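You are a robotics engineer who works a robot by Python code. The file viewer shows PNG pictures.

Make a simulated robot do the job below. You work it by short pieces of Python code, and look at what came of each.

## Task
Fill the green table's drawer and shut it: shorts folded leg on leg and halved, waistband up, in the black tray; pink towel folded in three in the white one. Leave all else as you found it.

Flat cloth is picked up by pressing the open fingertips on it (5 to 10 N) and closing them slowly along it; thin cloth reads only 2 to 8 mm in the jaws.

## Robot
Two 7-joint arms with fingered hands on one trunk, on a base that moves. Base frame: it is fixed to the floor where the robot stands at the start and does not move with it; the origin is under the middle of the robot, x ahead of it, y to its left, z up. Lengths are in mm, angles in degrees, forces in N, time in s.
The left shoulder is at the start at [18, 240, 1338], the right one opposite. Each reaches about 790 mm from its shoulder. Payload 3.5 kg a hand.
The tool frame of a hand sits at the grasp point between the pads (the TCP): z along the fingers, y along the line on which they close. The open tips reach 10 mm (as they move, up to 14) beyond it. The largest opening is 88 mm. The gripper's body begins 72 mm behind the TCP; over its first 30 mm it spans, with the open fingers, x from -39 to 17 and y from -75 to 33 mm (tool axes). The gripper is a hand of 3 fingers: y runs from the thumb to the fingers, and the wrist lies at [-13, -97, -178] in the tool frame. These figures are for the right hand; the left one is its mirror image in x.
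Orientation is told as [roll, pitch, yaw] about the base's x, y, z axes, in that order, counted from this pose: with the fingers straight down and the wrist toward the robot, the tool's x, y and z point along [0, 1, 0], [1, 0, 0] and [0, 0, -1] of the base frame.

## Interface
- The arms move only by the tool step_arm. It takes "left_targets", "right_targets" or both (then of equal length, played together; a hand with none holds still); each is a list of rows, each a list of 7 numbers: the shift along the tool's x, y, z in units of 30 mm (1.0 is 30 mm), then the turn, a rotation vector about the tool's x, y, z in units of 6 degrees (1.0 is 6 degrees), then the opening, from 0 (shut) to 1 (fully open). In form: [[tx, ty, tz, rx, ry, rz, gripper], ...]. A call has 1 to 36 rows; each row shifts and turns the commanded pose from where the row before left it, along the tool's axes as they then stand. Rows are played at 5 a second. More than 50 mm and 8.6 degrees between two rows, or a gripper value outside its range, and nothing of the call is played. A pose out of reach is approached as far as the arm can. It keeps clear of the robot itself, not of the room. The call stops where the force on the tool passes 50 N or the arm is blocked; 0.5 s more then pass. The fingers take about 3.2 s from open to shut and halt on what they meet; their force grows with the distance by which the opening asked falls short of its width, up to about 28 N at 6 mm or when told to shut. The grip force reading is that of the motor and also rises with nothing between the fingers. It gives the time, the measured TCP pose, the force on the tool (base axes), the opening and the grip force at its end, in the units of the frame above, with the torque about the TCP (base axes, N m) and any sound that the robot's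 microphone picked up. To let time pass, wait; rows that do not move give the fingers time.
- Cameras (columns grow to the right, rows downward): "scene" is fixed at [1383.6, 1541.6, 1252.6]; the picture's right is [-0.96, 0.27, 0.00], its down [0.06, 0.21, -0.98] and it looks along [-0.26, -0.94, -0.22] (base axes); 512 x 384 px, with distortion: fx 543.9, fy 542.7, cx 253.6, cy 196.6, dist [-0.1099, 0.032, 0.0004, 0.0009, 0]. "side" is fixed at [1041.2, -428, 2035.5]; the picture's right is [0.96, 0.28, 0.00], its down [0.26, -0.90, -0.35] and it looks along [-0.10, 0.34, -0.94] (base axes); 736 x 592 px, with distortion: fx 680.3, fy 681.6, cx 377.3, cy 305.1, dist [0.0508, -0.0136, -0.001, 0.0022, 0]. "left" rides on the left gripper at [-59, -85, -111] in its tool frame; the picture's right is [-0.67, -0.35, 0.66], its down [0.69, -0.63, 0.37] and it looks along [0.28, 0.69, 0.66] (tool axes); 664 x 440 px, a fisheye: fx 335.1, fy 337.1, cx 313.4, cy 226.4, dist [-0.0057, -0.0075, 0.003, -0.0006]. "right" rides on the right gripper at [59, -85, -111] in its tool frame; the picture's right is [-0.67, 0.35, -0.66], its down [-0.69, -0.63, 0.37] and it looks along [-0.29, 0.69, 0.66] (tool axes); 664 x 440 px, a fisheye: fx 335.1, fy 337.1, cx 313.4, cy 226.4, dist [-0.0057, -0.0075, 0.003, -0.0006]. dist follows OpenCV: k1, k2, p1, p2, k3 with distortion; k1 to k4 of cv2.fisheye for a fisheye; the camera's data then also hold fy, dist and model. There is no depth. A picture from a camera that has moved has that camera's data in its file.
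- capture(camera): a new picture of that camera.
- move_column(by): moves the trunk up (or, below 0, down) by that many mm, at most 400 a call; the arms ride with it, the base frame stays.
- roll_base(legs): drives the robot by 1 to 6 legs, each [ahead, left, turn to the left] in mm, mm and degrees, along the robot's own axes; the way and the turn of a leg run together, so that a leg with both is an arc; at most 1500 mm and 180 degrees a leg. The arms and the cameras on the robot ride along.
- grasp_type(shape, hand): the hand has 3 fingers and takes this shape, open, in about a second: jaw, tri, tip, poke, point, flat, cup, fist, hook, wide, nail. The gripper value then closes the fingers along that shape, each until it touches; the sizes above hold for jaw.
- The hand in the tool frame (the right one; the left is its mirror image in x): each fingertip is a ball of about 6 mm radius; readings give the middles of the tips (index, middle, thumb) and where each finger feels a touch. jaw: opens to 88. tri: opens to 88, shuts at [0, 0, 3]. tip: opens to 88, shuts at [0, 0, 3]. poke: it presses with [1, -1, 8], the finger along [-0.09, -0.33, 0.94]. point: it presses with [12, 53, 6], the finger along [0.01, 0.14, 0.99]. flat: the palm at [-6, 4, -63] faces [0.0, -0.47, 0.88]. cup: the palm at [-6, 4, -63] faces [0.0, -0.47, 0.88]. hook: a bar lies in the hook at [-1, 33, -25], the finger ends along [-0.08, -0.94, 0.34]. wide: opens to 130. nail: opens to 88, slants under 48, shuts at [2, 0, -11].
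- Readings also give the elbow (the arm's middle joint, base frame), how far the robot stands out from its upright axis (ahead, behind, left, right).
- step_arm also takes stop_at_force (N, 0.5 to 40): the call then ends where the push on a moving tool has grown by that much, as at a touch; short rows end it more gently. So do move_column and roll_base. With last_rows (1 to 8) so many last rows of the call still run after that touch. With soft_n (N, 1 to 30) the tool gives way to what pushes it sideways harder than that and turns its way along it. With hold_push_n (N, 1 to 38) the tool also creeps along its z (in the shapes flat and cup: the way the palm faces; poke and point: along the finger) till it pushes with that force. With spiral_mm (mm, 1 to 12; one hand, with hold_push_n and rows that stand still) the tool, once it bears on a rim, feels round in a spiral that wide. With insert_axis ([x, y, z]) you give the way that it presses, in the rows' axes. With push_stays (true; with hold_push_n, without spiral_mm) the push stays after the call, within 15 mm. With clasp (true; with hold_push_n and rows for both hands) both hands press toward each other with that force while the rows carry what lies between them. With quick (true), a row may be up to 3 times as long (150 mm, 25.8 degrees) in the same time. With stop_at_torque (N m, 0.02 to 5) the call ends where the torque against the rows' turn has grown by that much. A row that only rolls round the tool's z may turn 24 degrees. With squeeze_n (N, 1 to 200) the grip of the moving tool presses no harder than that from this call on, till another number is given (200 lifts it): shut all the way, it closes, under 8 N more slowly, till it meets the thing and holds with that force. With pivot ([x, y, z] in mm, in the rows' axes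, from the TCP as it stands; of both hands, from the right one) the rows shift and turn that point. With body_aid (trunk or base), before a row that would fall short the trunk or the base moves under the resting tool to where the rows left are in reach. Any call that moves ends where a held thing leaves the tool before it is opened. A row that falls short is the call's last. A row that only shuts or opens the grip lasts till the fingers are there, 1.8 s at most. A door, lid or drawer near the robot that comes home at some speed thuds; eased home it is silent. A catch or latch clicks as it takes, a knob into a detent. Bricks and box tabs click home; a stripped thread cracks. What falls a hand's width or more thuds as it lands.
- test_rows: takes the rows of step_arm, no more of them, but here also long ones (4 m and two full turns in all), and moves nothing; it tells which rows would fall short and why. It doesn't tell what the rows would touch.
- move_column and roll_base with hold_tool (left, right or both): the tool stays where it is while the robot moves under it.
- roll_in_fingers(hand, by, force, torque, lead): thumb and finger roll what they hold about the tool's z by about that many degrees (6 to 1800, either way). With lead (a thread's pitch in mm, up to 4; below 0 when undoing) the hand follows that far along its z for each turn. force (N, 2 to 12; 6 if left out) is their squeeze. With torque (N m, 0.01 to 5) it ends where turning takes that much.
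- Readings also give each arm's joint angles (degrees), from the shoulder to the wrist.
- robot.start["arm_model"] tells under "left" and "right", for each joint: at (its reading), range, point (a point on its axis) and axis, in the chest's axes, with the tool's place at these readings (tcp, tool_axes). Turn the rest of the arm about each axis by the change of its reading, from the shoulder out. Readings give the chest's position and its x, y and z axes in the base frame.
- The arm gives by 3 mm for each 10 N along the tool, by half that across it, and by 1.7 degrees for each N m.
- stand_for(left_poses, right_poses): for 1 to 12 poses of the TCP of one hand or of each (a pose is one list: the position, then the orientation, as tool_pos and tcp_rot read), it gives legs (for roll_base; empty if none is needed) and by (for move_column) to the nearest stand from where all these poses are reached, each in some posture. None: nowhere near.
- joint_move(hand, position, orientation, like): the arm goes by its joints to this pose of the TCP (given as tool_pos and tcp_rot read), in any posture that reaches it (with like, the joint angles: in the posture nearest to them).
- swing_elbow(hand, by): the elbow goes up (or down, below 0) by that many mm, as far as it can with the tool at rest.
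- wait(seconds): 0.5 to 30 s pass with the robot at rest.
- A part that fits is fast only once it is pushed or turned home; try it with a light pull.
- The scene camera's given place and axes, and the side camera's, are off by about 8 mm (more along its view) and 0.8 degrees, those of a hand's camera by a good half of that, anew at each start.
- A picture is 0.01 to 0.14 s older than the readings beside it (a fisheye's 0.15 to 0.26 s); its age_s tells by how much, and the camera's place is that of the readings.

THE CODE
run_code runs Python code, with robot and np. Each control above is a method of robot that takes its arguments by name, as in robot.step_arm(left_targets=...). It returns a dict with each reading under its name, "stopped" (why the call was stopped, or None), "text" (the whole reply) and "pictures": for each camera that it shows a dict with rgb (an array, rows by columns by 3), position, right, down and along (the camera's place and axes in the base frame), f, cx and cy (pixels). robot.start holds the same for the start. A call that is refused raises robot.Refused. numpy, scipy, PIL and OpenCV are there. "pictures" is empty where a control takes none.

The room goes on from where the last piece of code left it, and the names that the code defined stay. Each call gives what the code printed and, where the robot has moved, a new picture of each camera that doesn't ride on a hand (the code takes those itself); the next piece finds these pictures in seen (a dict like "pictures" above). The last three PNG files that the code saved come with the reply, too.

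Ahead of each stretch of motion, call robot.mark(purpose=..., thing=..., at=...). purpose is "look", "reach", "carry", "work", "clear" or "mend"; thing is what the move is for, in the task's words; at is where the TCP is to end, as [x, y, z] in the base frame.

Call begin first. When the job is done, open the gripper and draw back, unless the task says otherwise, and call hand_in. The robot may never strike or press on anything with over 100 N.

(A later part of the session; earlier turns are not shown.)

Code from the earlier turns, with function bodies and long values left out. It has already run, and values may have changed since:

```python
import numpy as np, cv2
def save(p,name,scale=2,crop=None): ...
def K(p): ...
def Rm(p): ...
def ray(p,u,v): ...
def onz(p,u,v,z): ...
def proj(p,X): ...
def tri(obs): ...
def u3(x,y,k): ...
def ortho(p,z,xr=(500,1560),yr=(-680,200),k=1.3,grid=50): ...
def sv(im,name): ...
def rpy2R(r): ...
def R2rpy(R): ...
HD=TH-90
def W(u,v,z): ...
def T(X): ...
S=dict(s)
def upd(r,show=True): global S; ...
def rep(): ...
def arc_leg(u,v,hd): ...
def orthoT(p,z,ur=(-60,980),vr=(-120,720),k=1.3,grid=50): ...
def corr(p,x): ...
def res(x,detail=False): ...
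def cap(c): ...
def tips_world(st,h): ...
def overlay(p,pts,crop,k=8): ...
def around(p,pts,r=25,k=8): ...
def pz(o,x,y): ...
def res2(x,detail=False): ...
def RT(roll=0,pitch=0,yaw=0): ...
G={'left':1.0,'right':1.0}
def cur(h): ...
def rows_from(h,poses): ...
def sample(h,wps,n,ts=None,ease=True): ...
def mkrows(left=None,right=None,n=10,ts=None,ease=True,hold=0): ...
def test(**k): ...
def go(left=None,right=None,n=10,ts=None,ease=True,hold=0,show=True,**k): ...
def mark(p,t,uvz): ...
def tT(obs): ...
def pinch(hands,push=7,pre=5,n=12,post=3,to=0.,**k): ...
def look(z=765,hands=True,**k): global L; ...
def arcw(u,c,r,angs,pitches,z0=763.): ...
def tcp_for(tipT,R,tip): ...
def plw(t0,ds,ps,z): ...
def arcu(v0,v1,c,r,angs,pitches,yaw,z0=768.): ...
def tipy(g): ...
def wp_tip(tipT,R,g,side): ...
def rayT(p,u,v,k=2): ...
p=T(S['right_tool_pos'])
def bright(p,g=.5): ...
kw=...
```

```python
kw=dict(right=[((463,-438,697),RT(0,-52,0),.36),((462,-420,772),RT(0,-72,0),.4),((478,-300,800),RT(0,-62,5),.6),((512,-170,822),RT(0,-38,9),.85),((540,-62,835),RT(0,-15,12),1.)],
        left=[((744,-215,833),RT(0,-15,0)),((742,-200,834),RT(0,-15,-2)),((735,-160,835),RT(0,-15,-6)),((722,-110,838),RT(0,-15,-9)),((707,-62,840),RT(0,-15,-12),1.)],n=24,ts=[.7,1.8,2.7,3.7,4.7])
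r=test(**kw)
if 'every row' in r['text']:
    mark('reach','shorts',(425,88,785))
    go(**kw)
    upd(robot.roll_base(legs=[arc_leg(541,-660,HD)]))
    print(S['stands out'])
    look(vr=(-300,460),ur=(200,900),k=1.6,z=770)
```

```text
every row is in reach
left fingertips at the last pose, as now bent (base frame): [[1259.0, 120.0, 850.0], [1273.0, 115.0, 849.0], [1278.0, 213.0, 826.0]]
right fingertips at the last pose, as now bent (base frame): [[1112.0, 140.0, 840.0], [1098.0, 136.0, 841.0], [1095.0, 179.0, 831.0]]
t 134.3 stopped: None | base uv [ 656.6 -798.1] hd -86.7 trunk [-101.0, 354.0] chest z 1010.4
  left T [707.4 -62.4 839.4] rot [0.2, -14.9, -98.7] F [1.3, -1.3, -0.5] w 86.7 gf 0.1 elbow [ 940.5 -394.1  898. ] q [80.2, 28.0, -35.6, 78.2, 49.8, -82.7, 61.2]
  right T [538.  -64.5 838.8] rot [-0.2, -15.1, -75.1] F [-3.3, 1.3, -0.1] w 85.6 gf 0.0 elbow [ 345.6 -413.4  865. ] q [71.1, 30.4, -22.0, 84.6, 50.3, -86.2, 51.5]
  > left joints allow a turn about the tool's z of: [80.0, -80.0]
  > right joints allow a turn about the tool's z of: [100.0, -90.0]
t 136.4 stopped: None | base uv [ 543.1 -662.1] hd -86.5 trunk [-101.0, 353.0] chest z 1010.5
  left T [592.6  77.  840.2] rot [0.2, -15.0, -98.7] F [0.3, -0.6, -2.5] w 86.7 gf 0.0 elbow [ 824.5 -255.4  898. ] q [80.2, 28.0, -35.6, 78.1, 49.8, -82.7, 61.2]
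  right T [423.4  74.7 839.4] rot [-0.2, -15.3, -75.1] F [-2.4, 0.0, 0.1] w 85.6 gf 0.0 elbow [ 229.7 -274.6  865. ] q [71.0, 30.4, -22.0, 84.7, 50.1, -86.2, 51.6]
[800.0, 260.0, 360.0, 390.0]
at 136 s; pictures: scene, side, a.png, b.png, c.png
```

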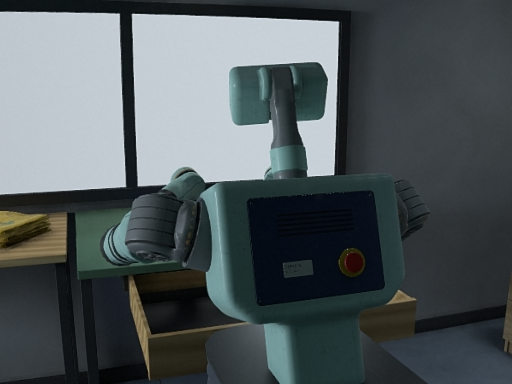

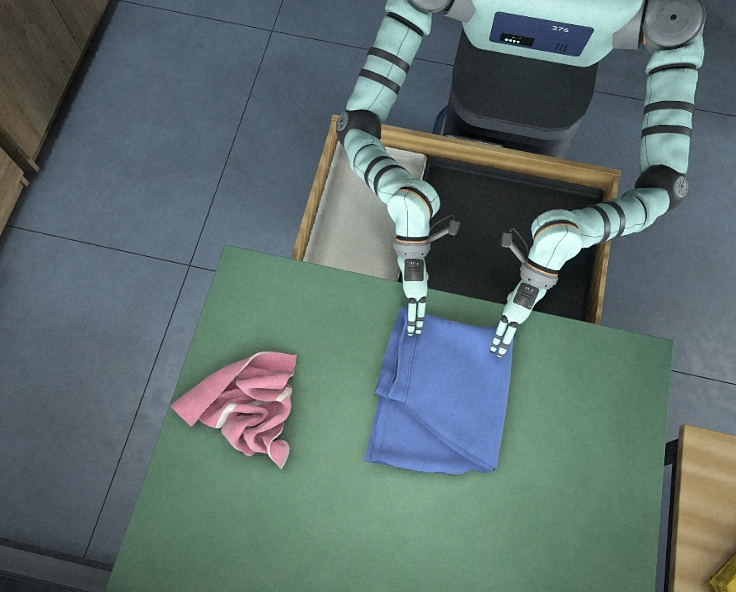

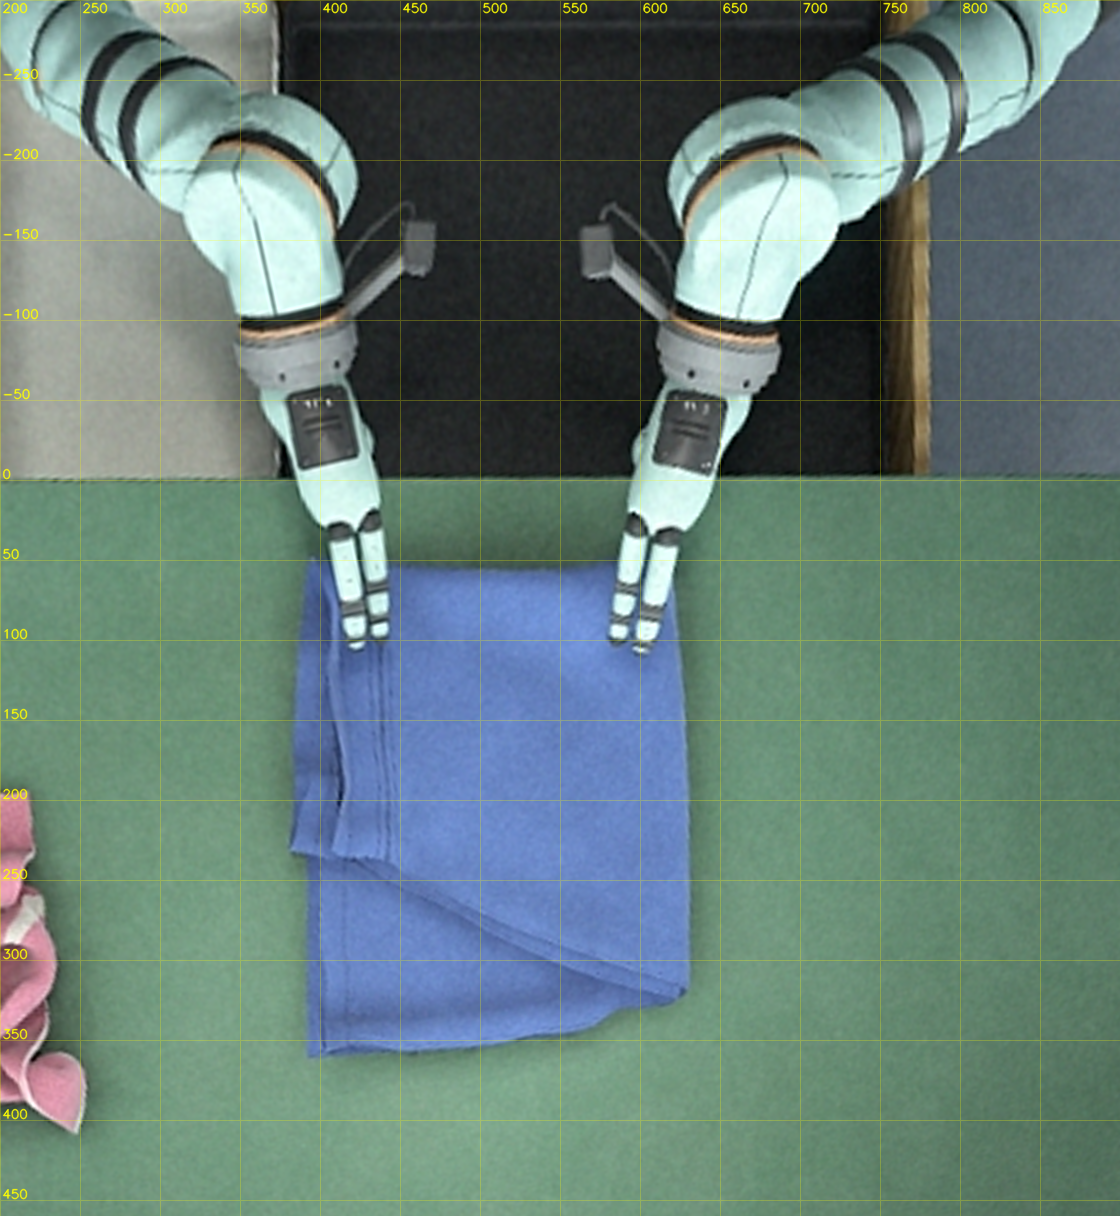

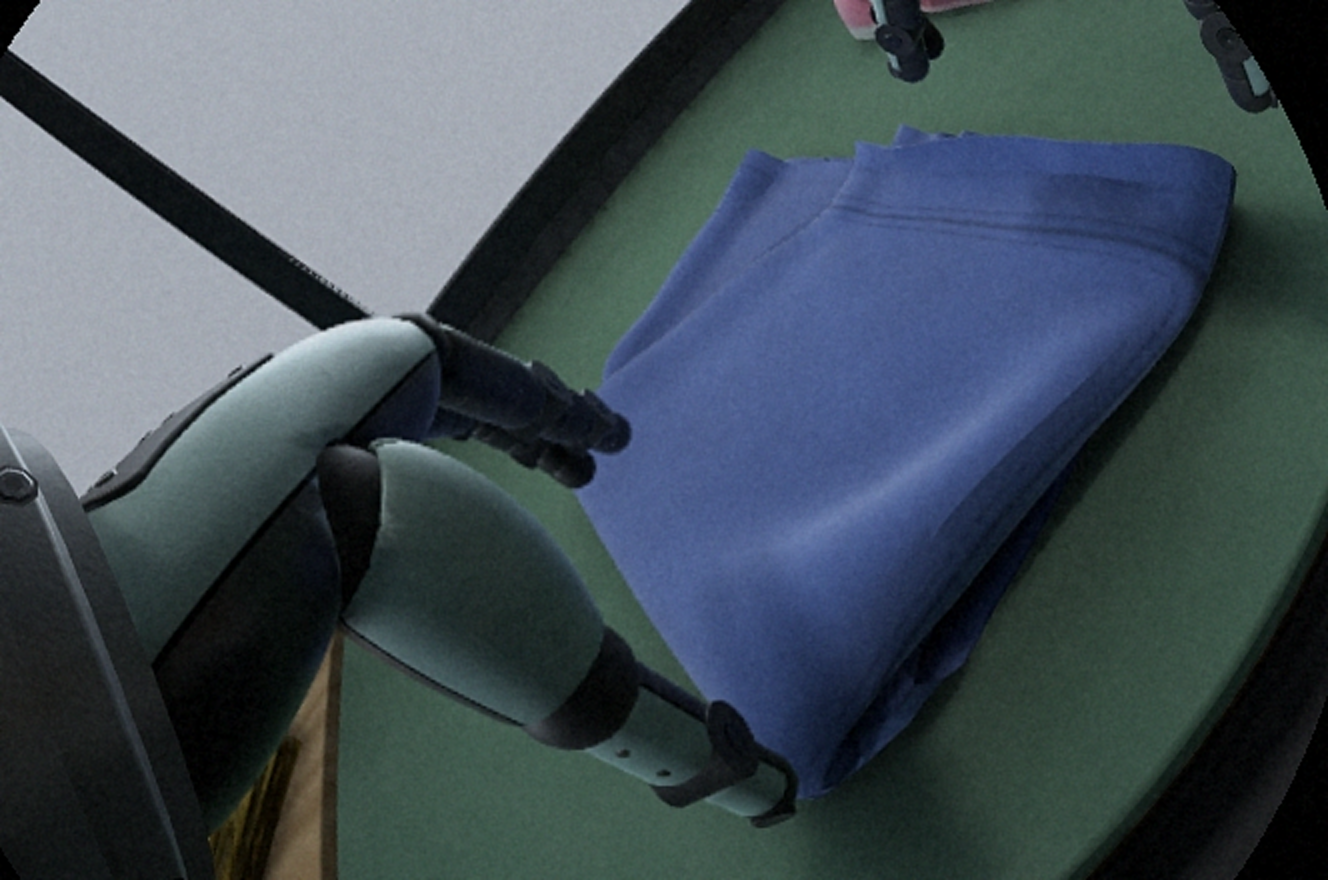

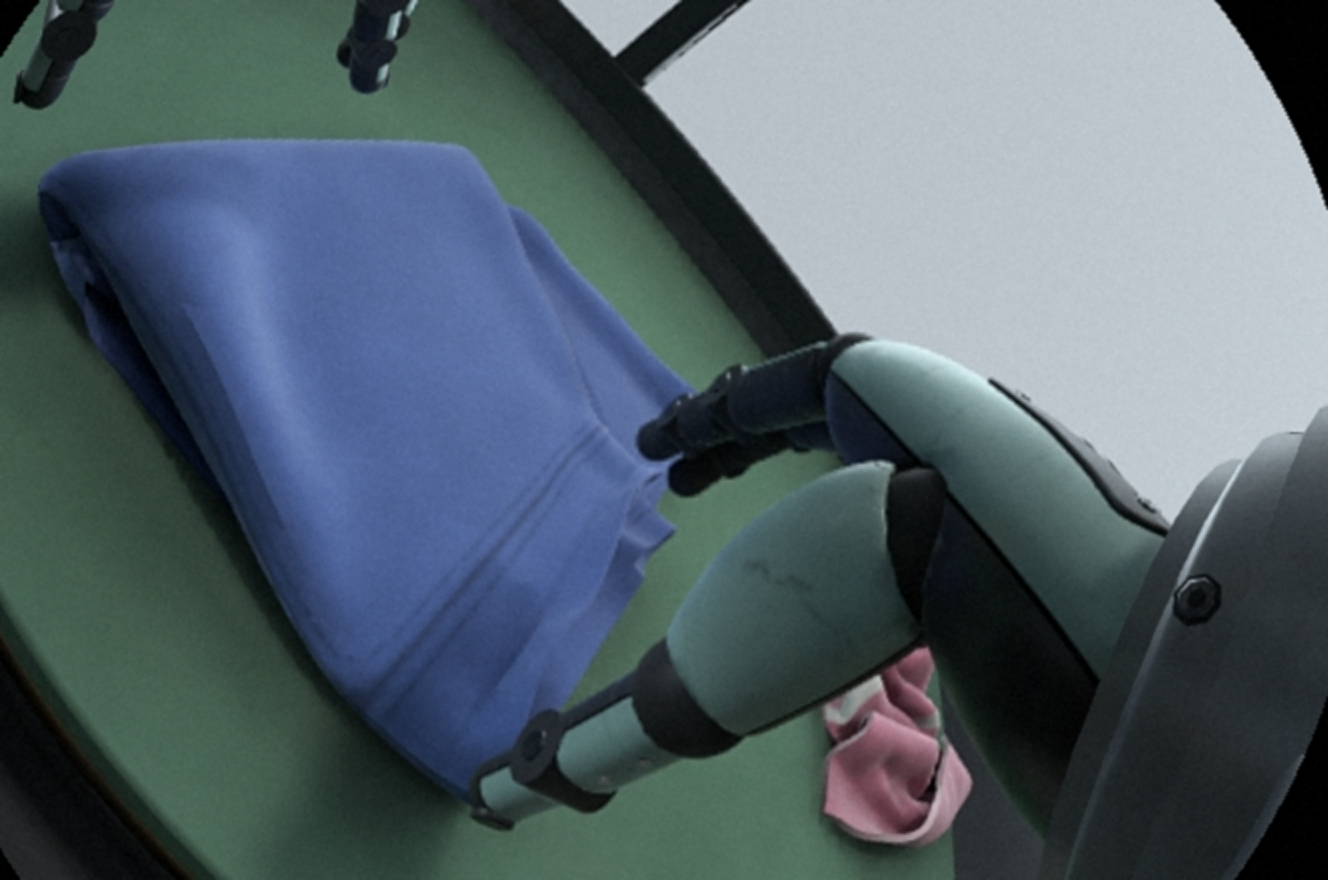

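```python
go(left=[((586,88,800),RT(0,-9,-6),1.),((586,88,779),RT(0,-7.5,-6),1.)],right=[((430,89,800),RT(0,-9,6),1.),((430,89,779),RT(0,-7.5,6),1.)],n=7,show=False)
r=upd(robot.step_arm(left_targets=[[0,0,0,0,0,0,1]]*6,right_targets=[[0,0,0,0,0,0,1]]*6,hold_push_n=9))
def tipsT(): 
    for h in('left','right'): print(h,[T(x) for x in tips_world(S,h)])
tipsT()
look(vr=(-300,460),ur=(200,900),k=1.6,z=770)
```

```text
t 139.8 stopped: None | base uv [ 543.2 -662.2] hd -86.5 trunk [-101.0, 353.0] chest z 1010.8
  left T [585.5  89.1 772.1] rot [-0.1, -6.9, -92.8] F [3.7, -3.8, 10.4] w 80.7 gf 0.1 elbow [ 785.3 -252.6  894. ] q [81.9, 20.8, -37.6, 61.4, 47.4, -79.6, 61.6]
  right T [430.8  89.8 772.3] rot [-0.3, -7.4, -80.8] F [-2.6, 0.0, 7.6] w 84.9 gf 0.1 elbow [ 263.4 -267.7  864. ] q [73.3, 24.6, -25.0, 69.5, 45.6, -83.4, 53.2]
  > left_touch: [-, -, [-1.9, -55.8, 5.9]]
  > right_touch: [-, -, [1.3, -52.6, 6.1]]
  > left joints allow a turn about the tool's z of: [60.0, -50.0]
  > right joints allow a turn about the tool's z of: [70.0, -70.0]
left [array([575.1, 138.3, 775.8]), array([589. , 140.4, 775.3]), array([591.8,  40. , 764.6])]
right [array([440.6, 137.5, 775.8]), array([425.7, 140.2, 775.7]), array([425.6,  39.7, 764.8])]
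at 140 s; pictures: scene, side, a.png, b.png, c.png
```

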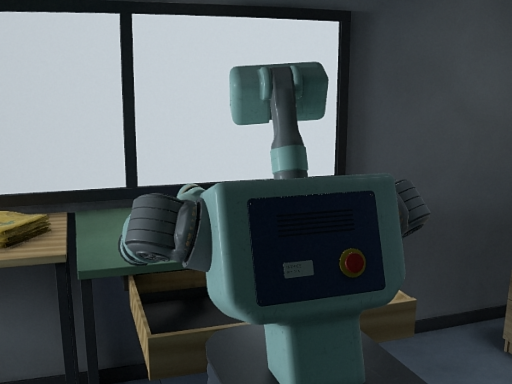

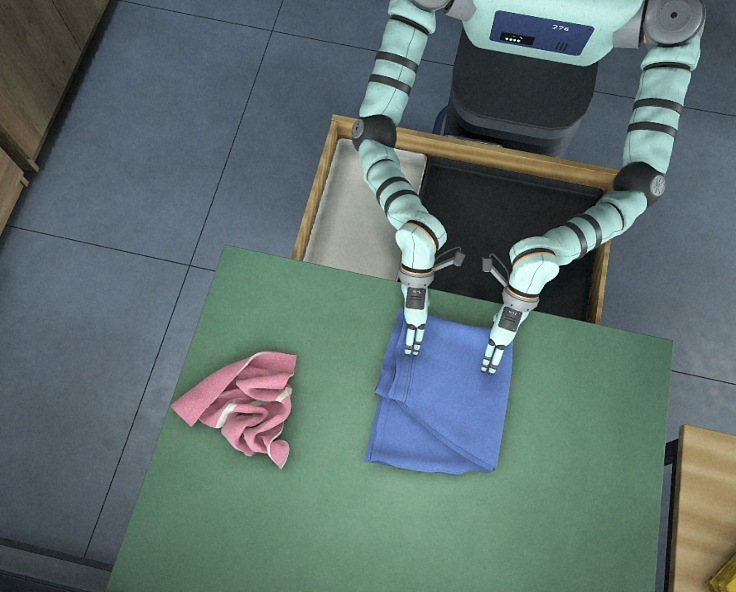

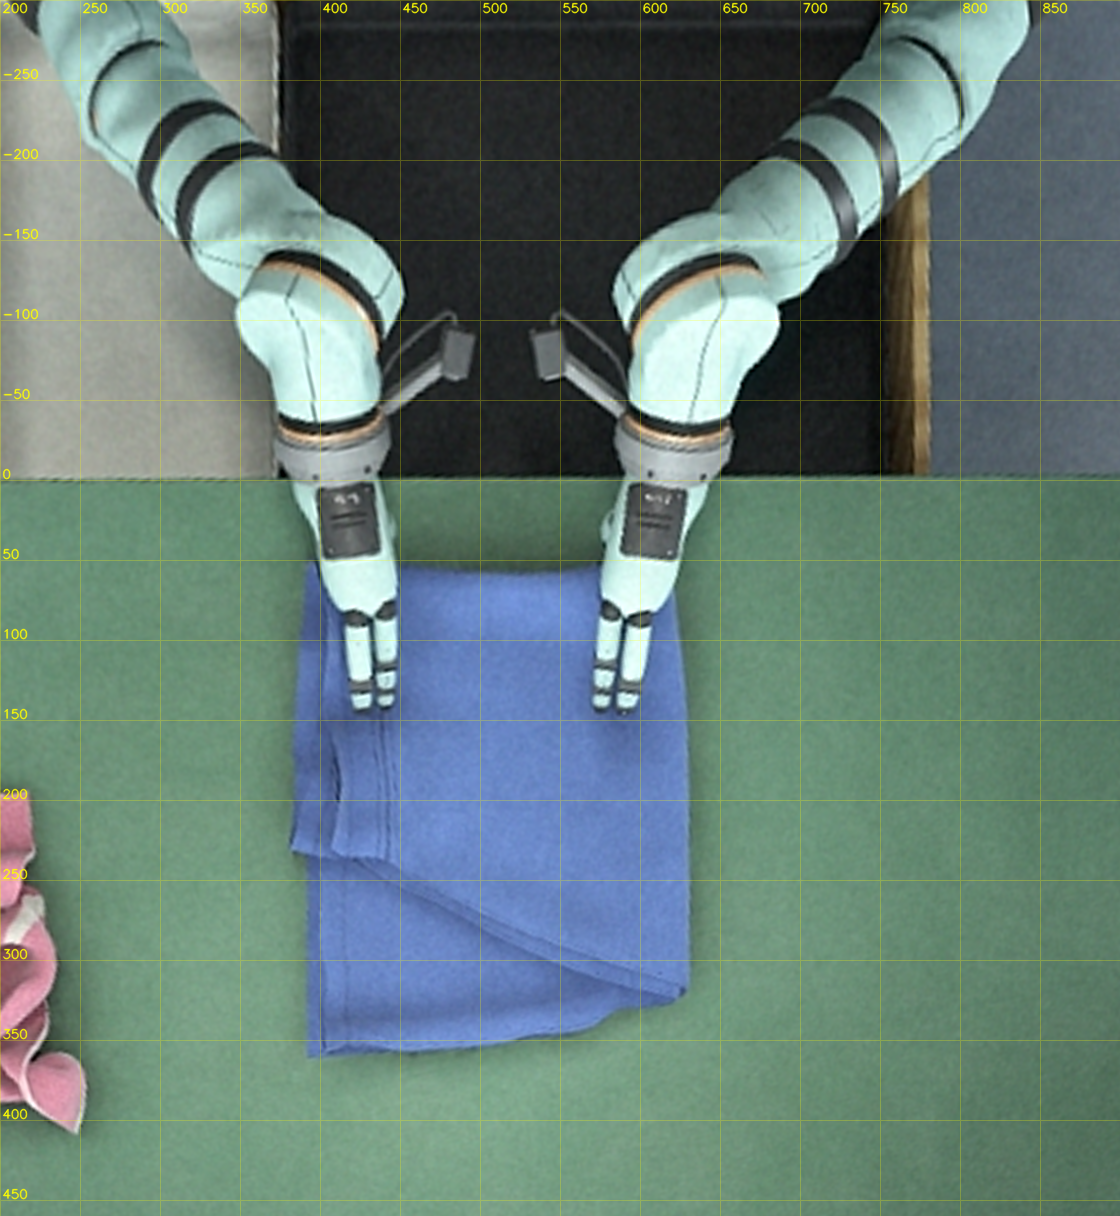

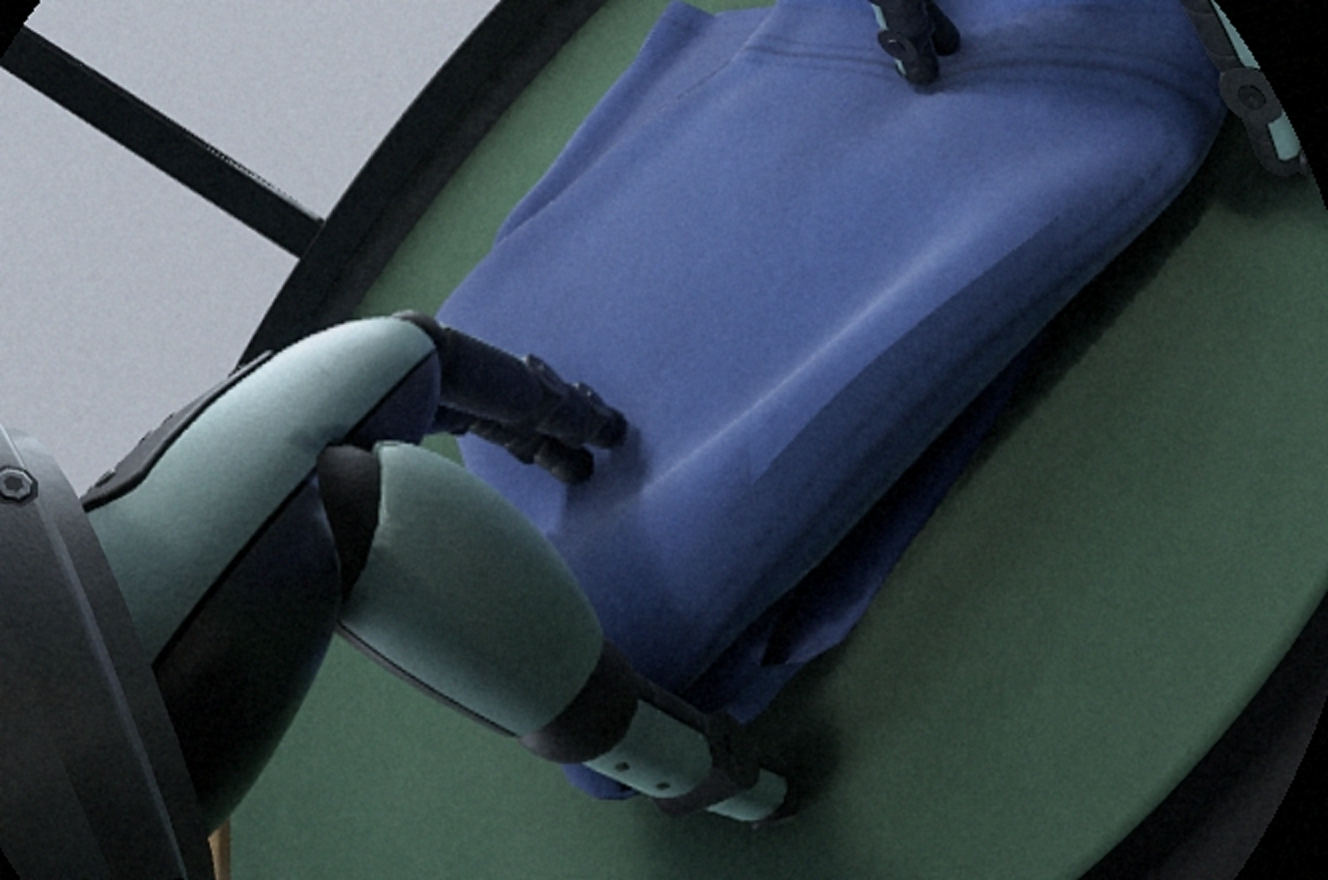

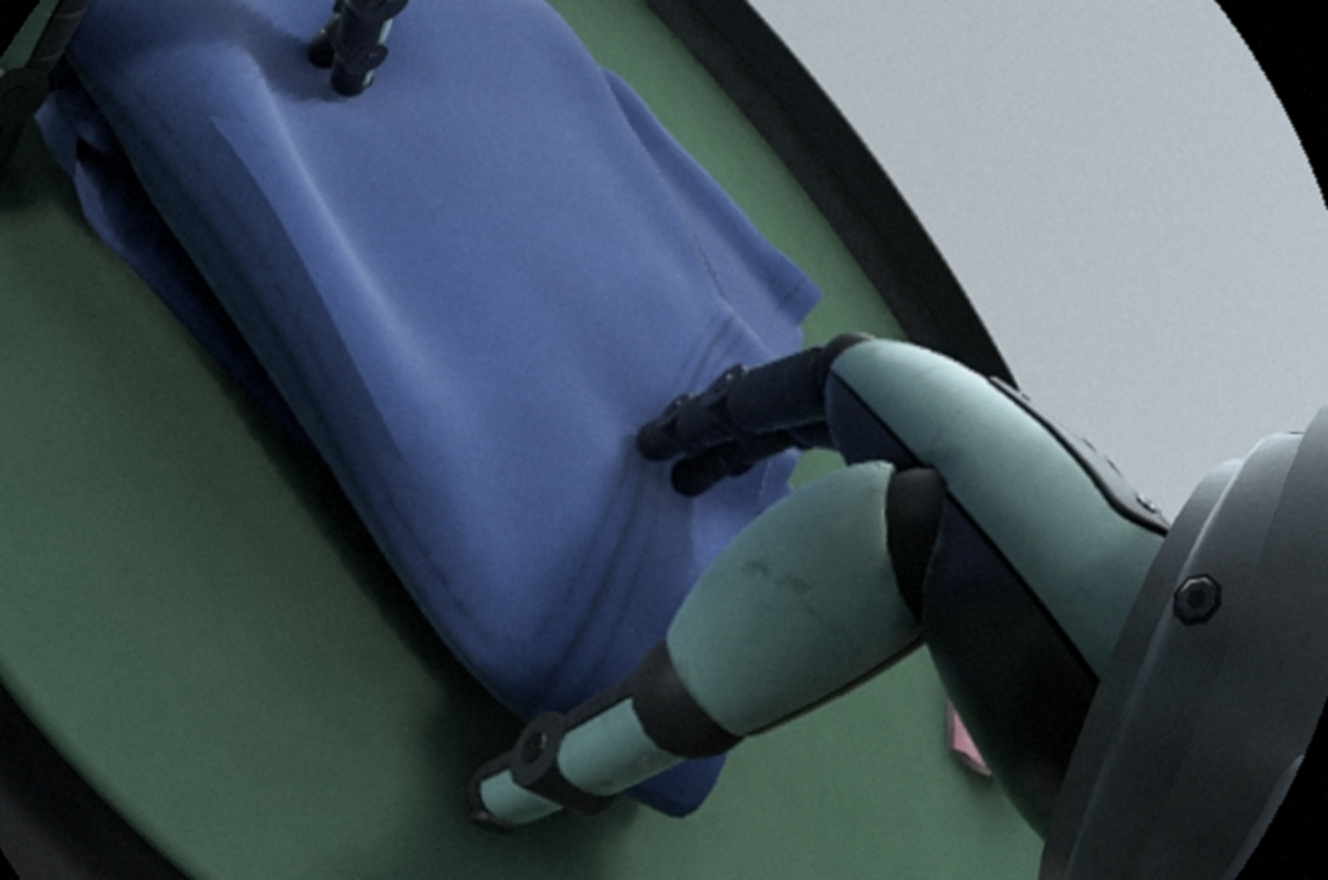

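```python
def scoop(h,yaw,prof=((.8,9,-8.5),(.64,15,-10),(.38,28,-16),(.2,37,-24),(0.,38,-27)),dz=(0,1,1.5,1,0.5)):
    p=T(S[h+'_tool_pos']); n=np.array([np.sin(np.radians(yaw)),np.cos(np.radians(yaw)),0])
    return [(p+d*n+[0,0,z],RT(0,pt,yaw),g) for (g,d,pt),z in zip(prof,dz)]
mark('work','shorts',(434,127,772))
r=go(left=scoop('left',-6),right=scoop('right',6),n=22,ts=[.2,.36,.62,.8,1.],ease=False,hold=3,hold_push_n=8)
tipsT()
look(vr=(-300,460),ur=(200,900),k=1.6,z=770)
```

```text
t 145.1 stopped: None | base uv [ 543.2 -662.2] hd -86.5 trunk [-101.0, 353.0] chest z 1010.9
  left T [580.8 127.1 771. ] rot [-0.1, -27.9, -93.2] F [-2.7, 2.8, 7.8] w 13.4 gf 27.9 elbow [ 793.  -264.1  871. ] q [77.4, 21.1, -42.3, 61.8, 19.0, -55.9, 68.9]
  right T [435.6 127.8 771.8] rot [0.4, -27.3, -80.6] F [-0.7, 2.3, 8.0] w 11.0 gf 27.4 elbow [ 256.1 -281.1  842. ] q [68.8, 24.8, -28.3, 69.1, 22.0, -56.0, 54.4]
  > left_touch: [-, -, [-4.3, -8.5, 7.6]]
  > left joints allow a turn about the tool's z of: [40.0, -60.0]
  > right joints allow a turn about the tool's z of: [80.0, -80.0]
left [array([575.8, 139.4, 775.6]), array([588.9, 141.3, 774.6]), array([579.9, 121.5, 767.9])]
right [array([439. , 139.1, 775.5]), array([426.8, 140.6, 775.3]), array([435.8, 125.1, 770.4])]
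at 145 s; pictures: scene, side, a.png, b.png, c.png
```

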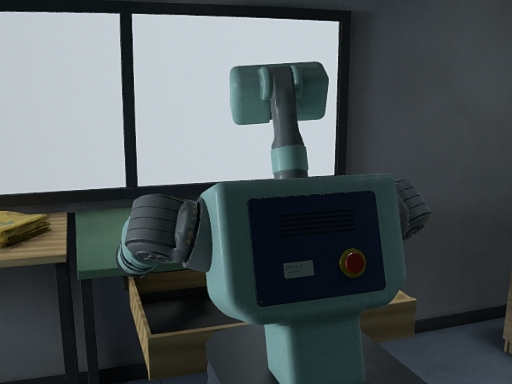

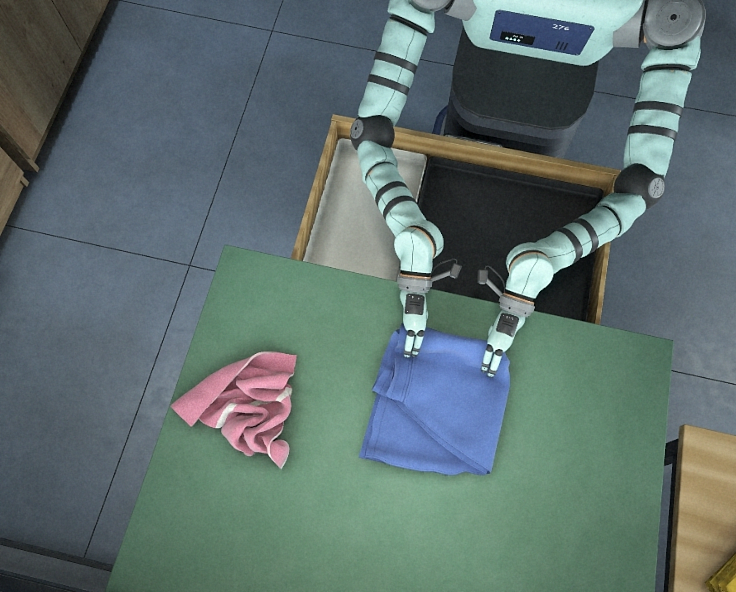

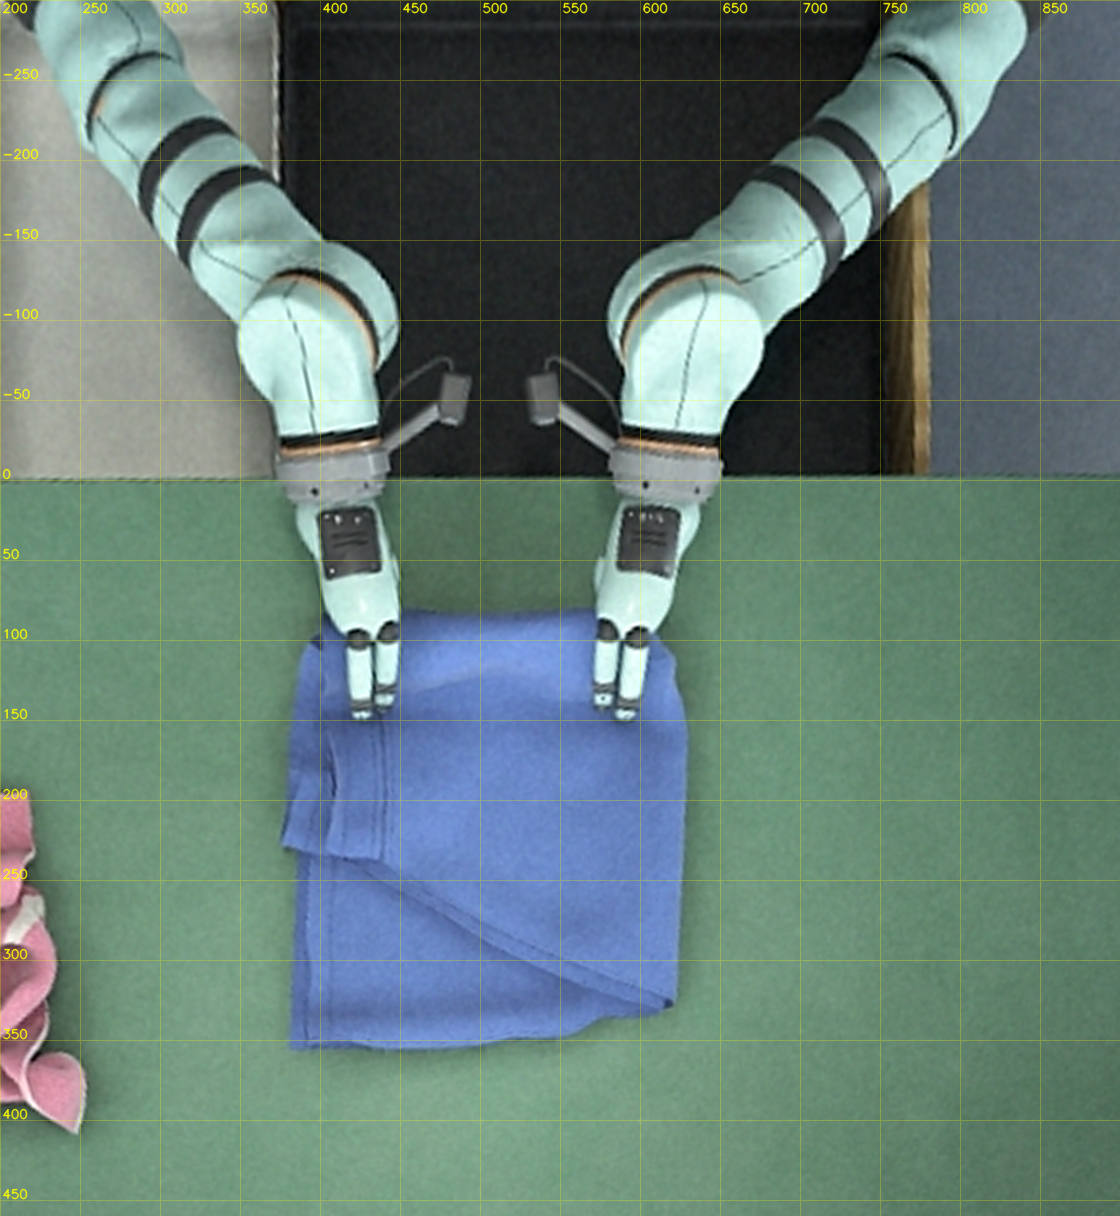

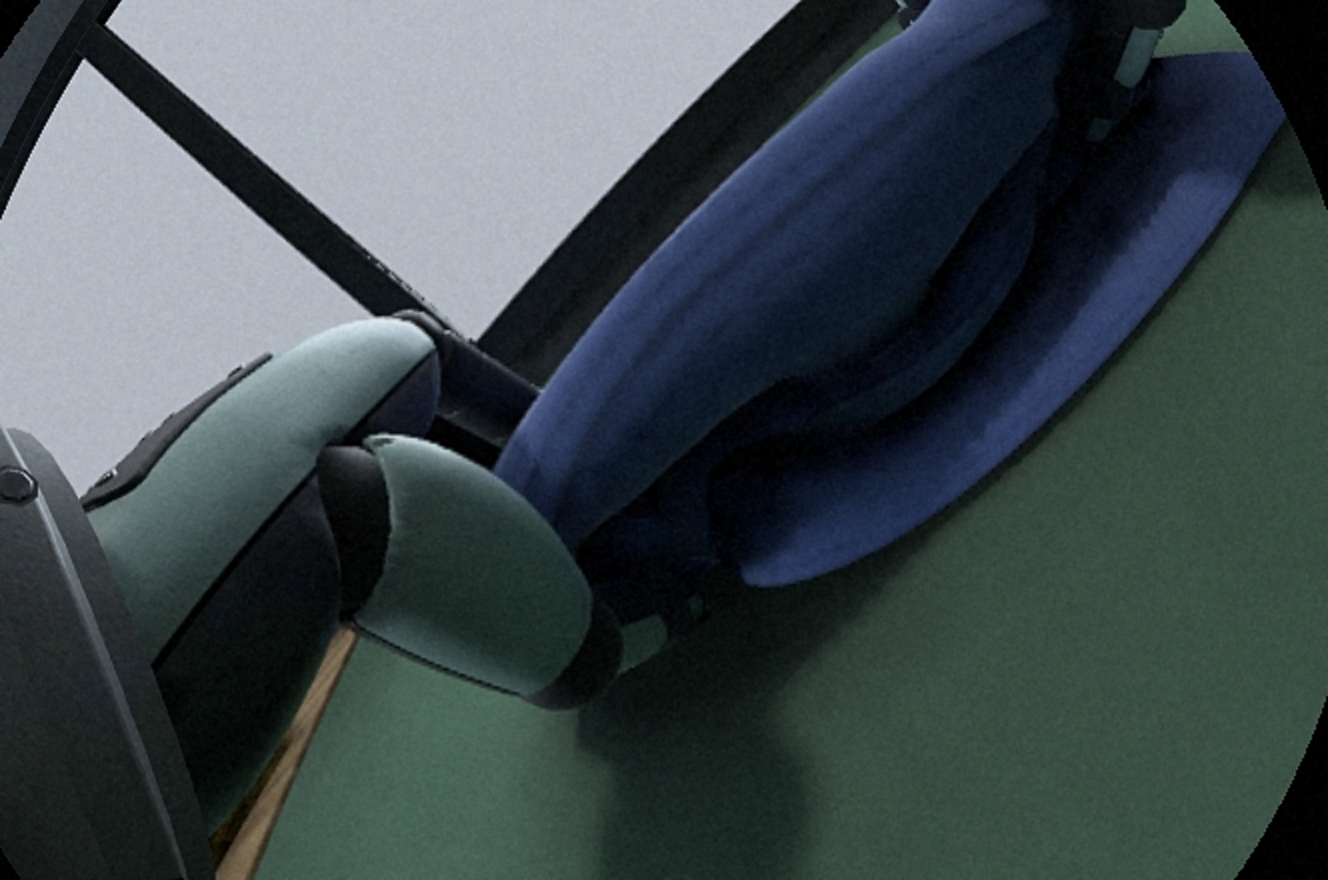

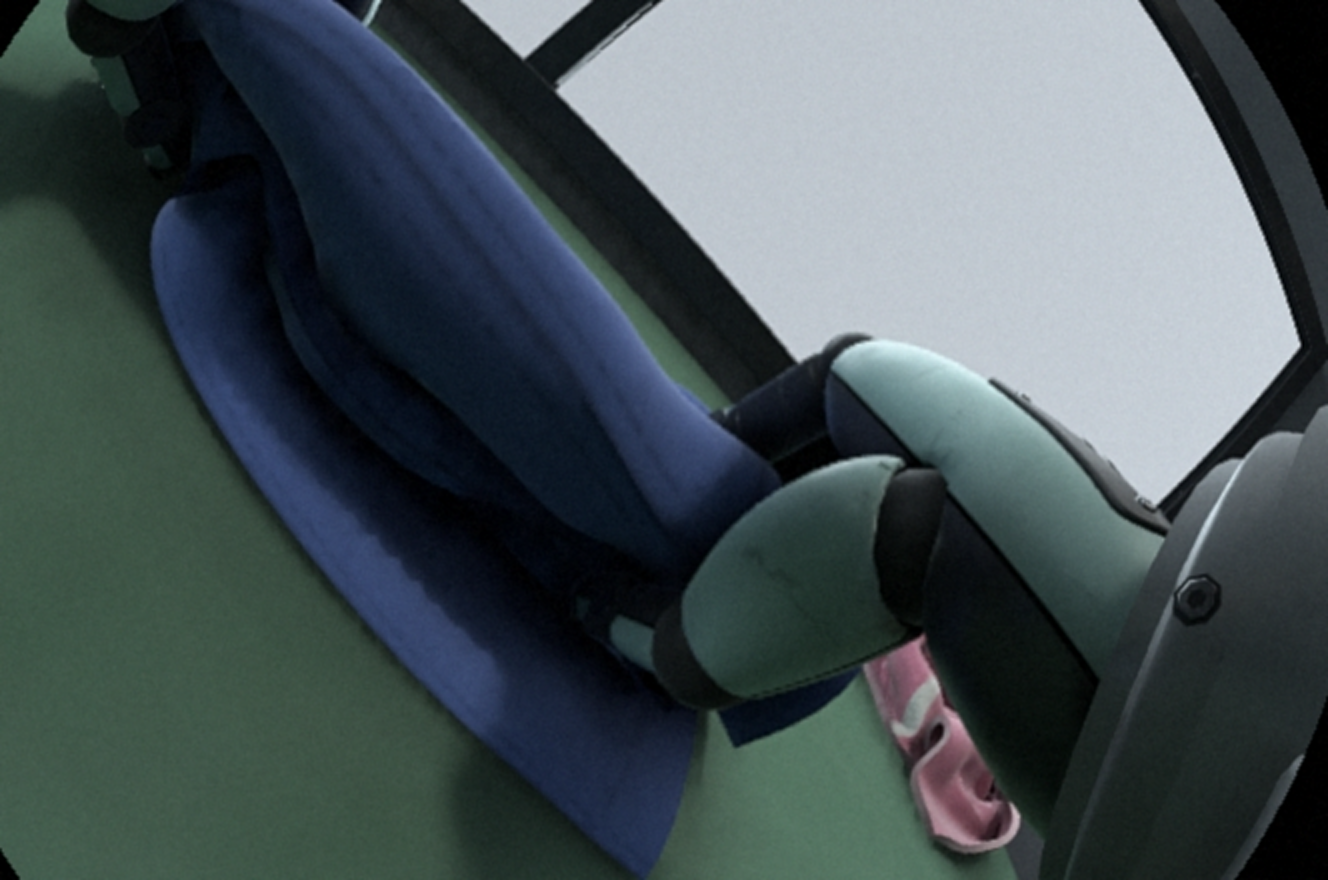

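```python
save(bright(L['right'],.45),'d.png',2)
print('bottom leg edge',[T(onz(L['right'],*u3(u,v,2),763)) for u,v in[(645,876),(500,757),(350,612),(200,392)]])
Rr=RT(0,-25,6)
kw=dict(right=[wp_tip((434,112,774),RT(0,-26,6),.3,-1),wp_tip((429,75,776),Rr,.55,-1),wp_tip((427,58,773),Rr,.55,-1),wp_tip((427,57,768.5),Rr,.55,-1)],n=14,ts=[1,2.2,2.8,3.2],ease=False)
r=test(**kw)
mark('mend','shorts',kw['right'][-1][0])
go(**kw)
tipsT()
L={c:cap(c) for c in('left','right')}
save(bright(L['left'],.5),'b.png',2);save(bright(L['right'],.5),'c.png',2)
```

```text
bottom leg edge [array([406. ,  71.5, 763. ]), array([441.5,  73.5, 763. ]), array([474.4,  75. , 763. ]), array([517.5,  83.2, 763. ])]
every row is in reach
right fingertips at the last pose, as now bent (base frame): [[1004.0, -7.0, 783.0], [992.0, -9.0, 783.0], [1000.0, 7.0, 778.0]]
t 148.4 stopped: None | base uv [ 543.2 -662.2] hd -86.5 trunk [-101.0, 353.0] chest z 1010.8
  left T [580.5 127.8 771. ] rot [0.0, -27.9, -93.1] F [-0.8, 2.6, 7.9] w 13.4 gf 28.2 elbow [ 793.  -264.1  871. ] q [77.5, 21.0, -42.2, 61.8, 18.9, -56.0, 68.9]
  right T [427.8  82.2 782.6] rot [-0.2, -24.8, -80.8] F [-2.8, 1.6, 4.8] w 47.5 gf 0.2 elbow [ 236.2 -301.3  821. ] q [62.6, 26.6, -25.2, 84.7, 26.7, -70.2, 56.9]
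  > left_touch: [-, -, [-4.9, -7.9, 7.9]]
  > right_touch: [-, -, [2.5, -33.6, 10.2]]
  > right joints allow a turn about the tool's z of: [110.0, -110.0]
left [array([575.5, 140.1, 775.6]), array([588.6, 141.9, 774.6]), array([579.6, 122.2, 767.9])]
right [array([435.6, 109.4, 792.8]), array([421.5, 111.6, 792.6]), array([425.3,  56.5, 768. ])]
at 148 s; pictures: scene, side, d.png, b.png, c.png
```

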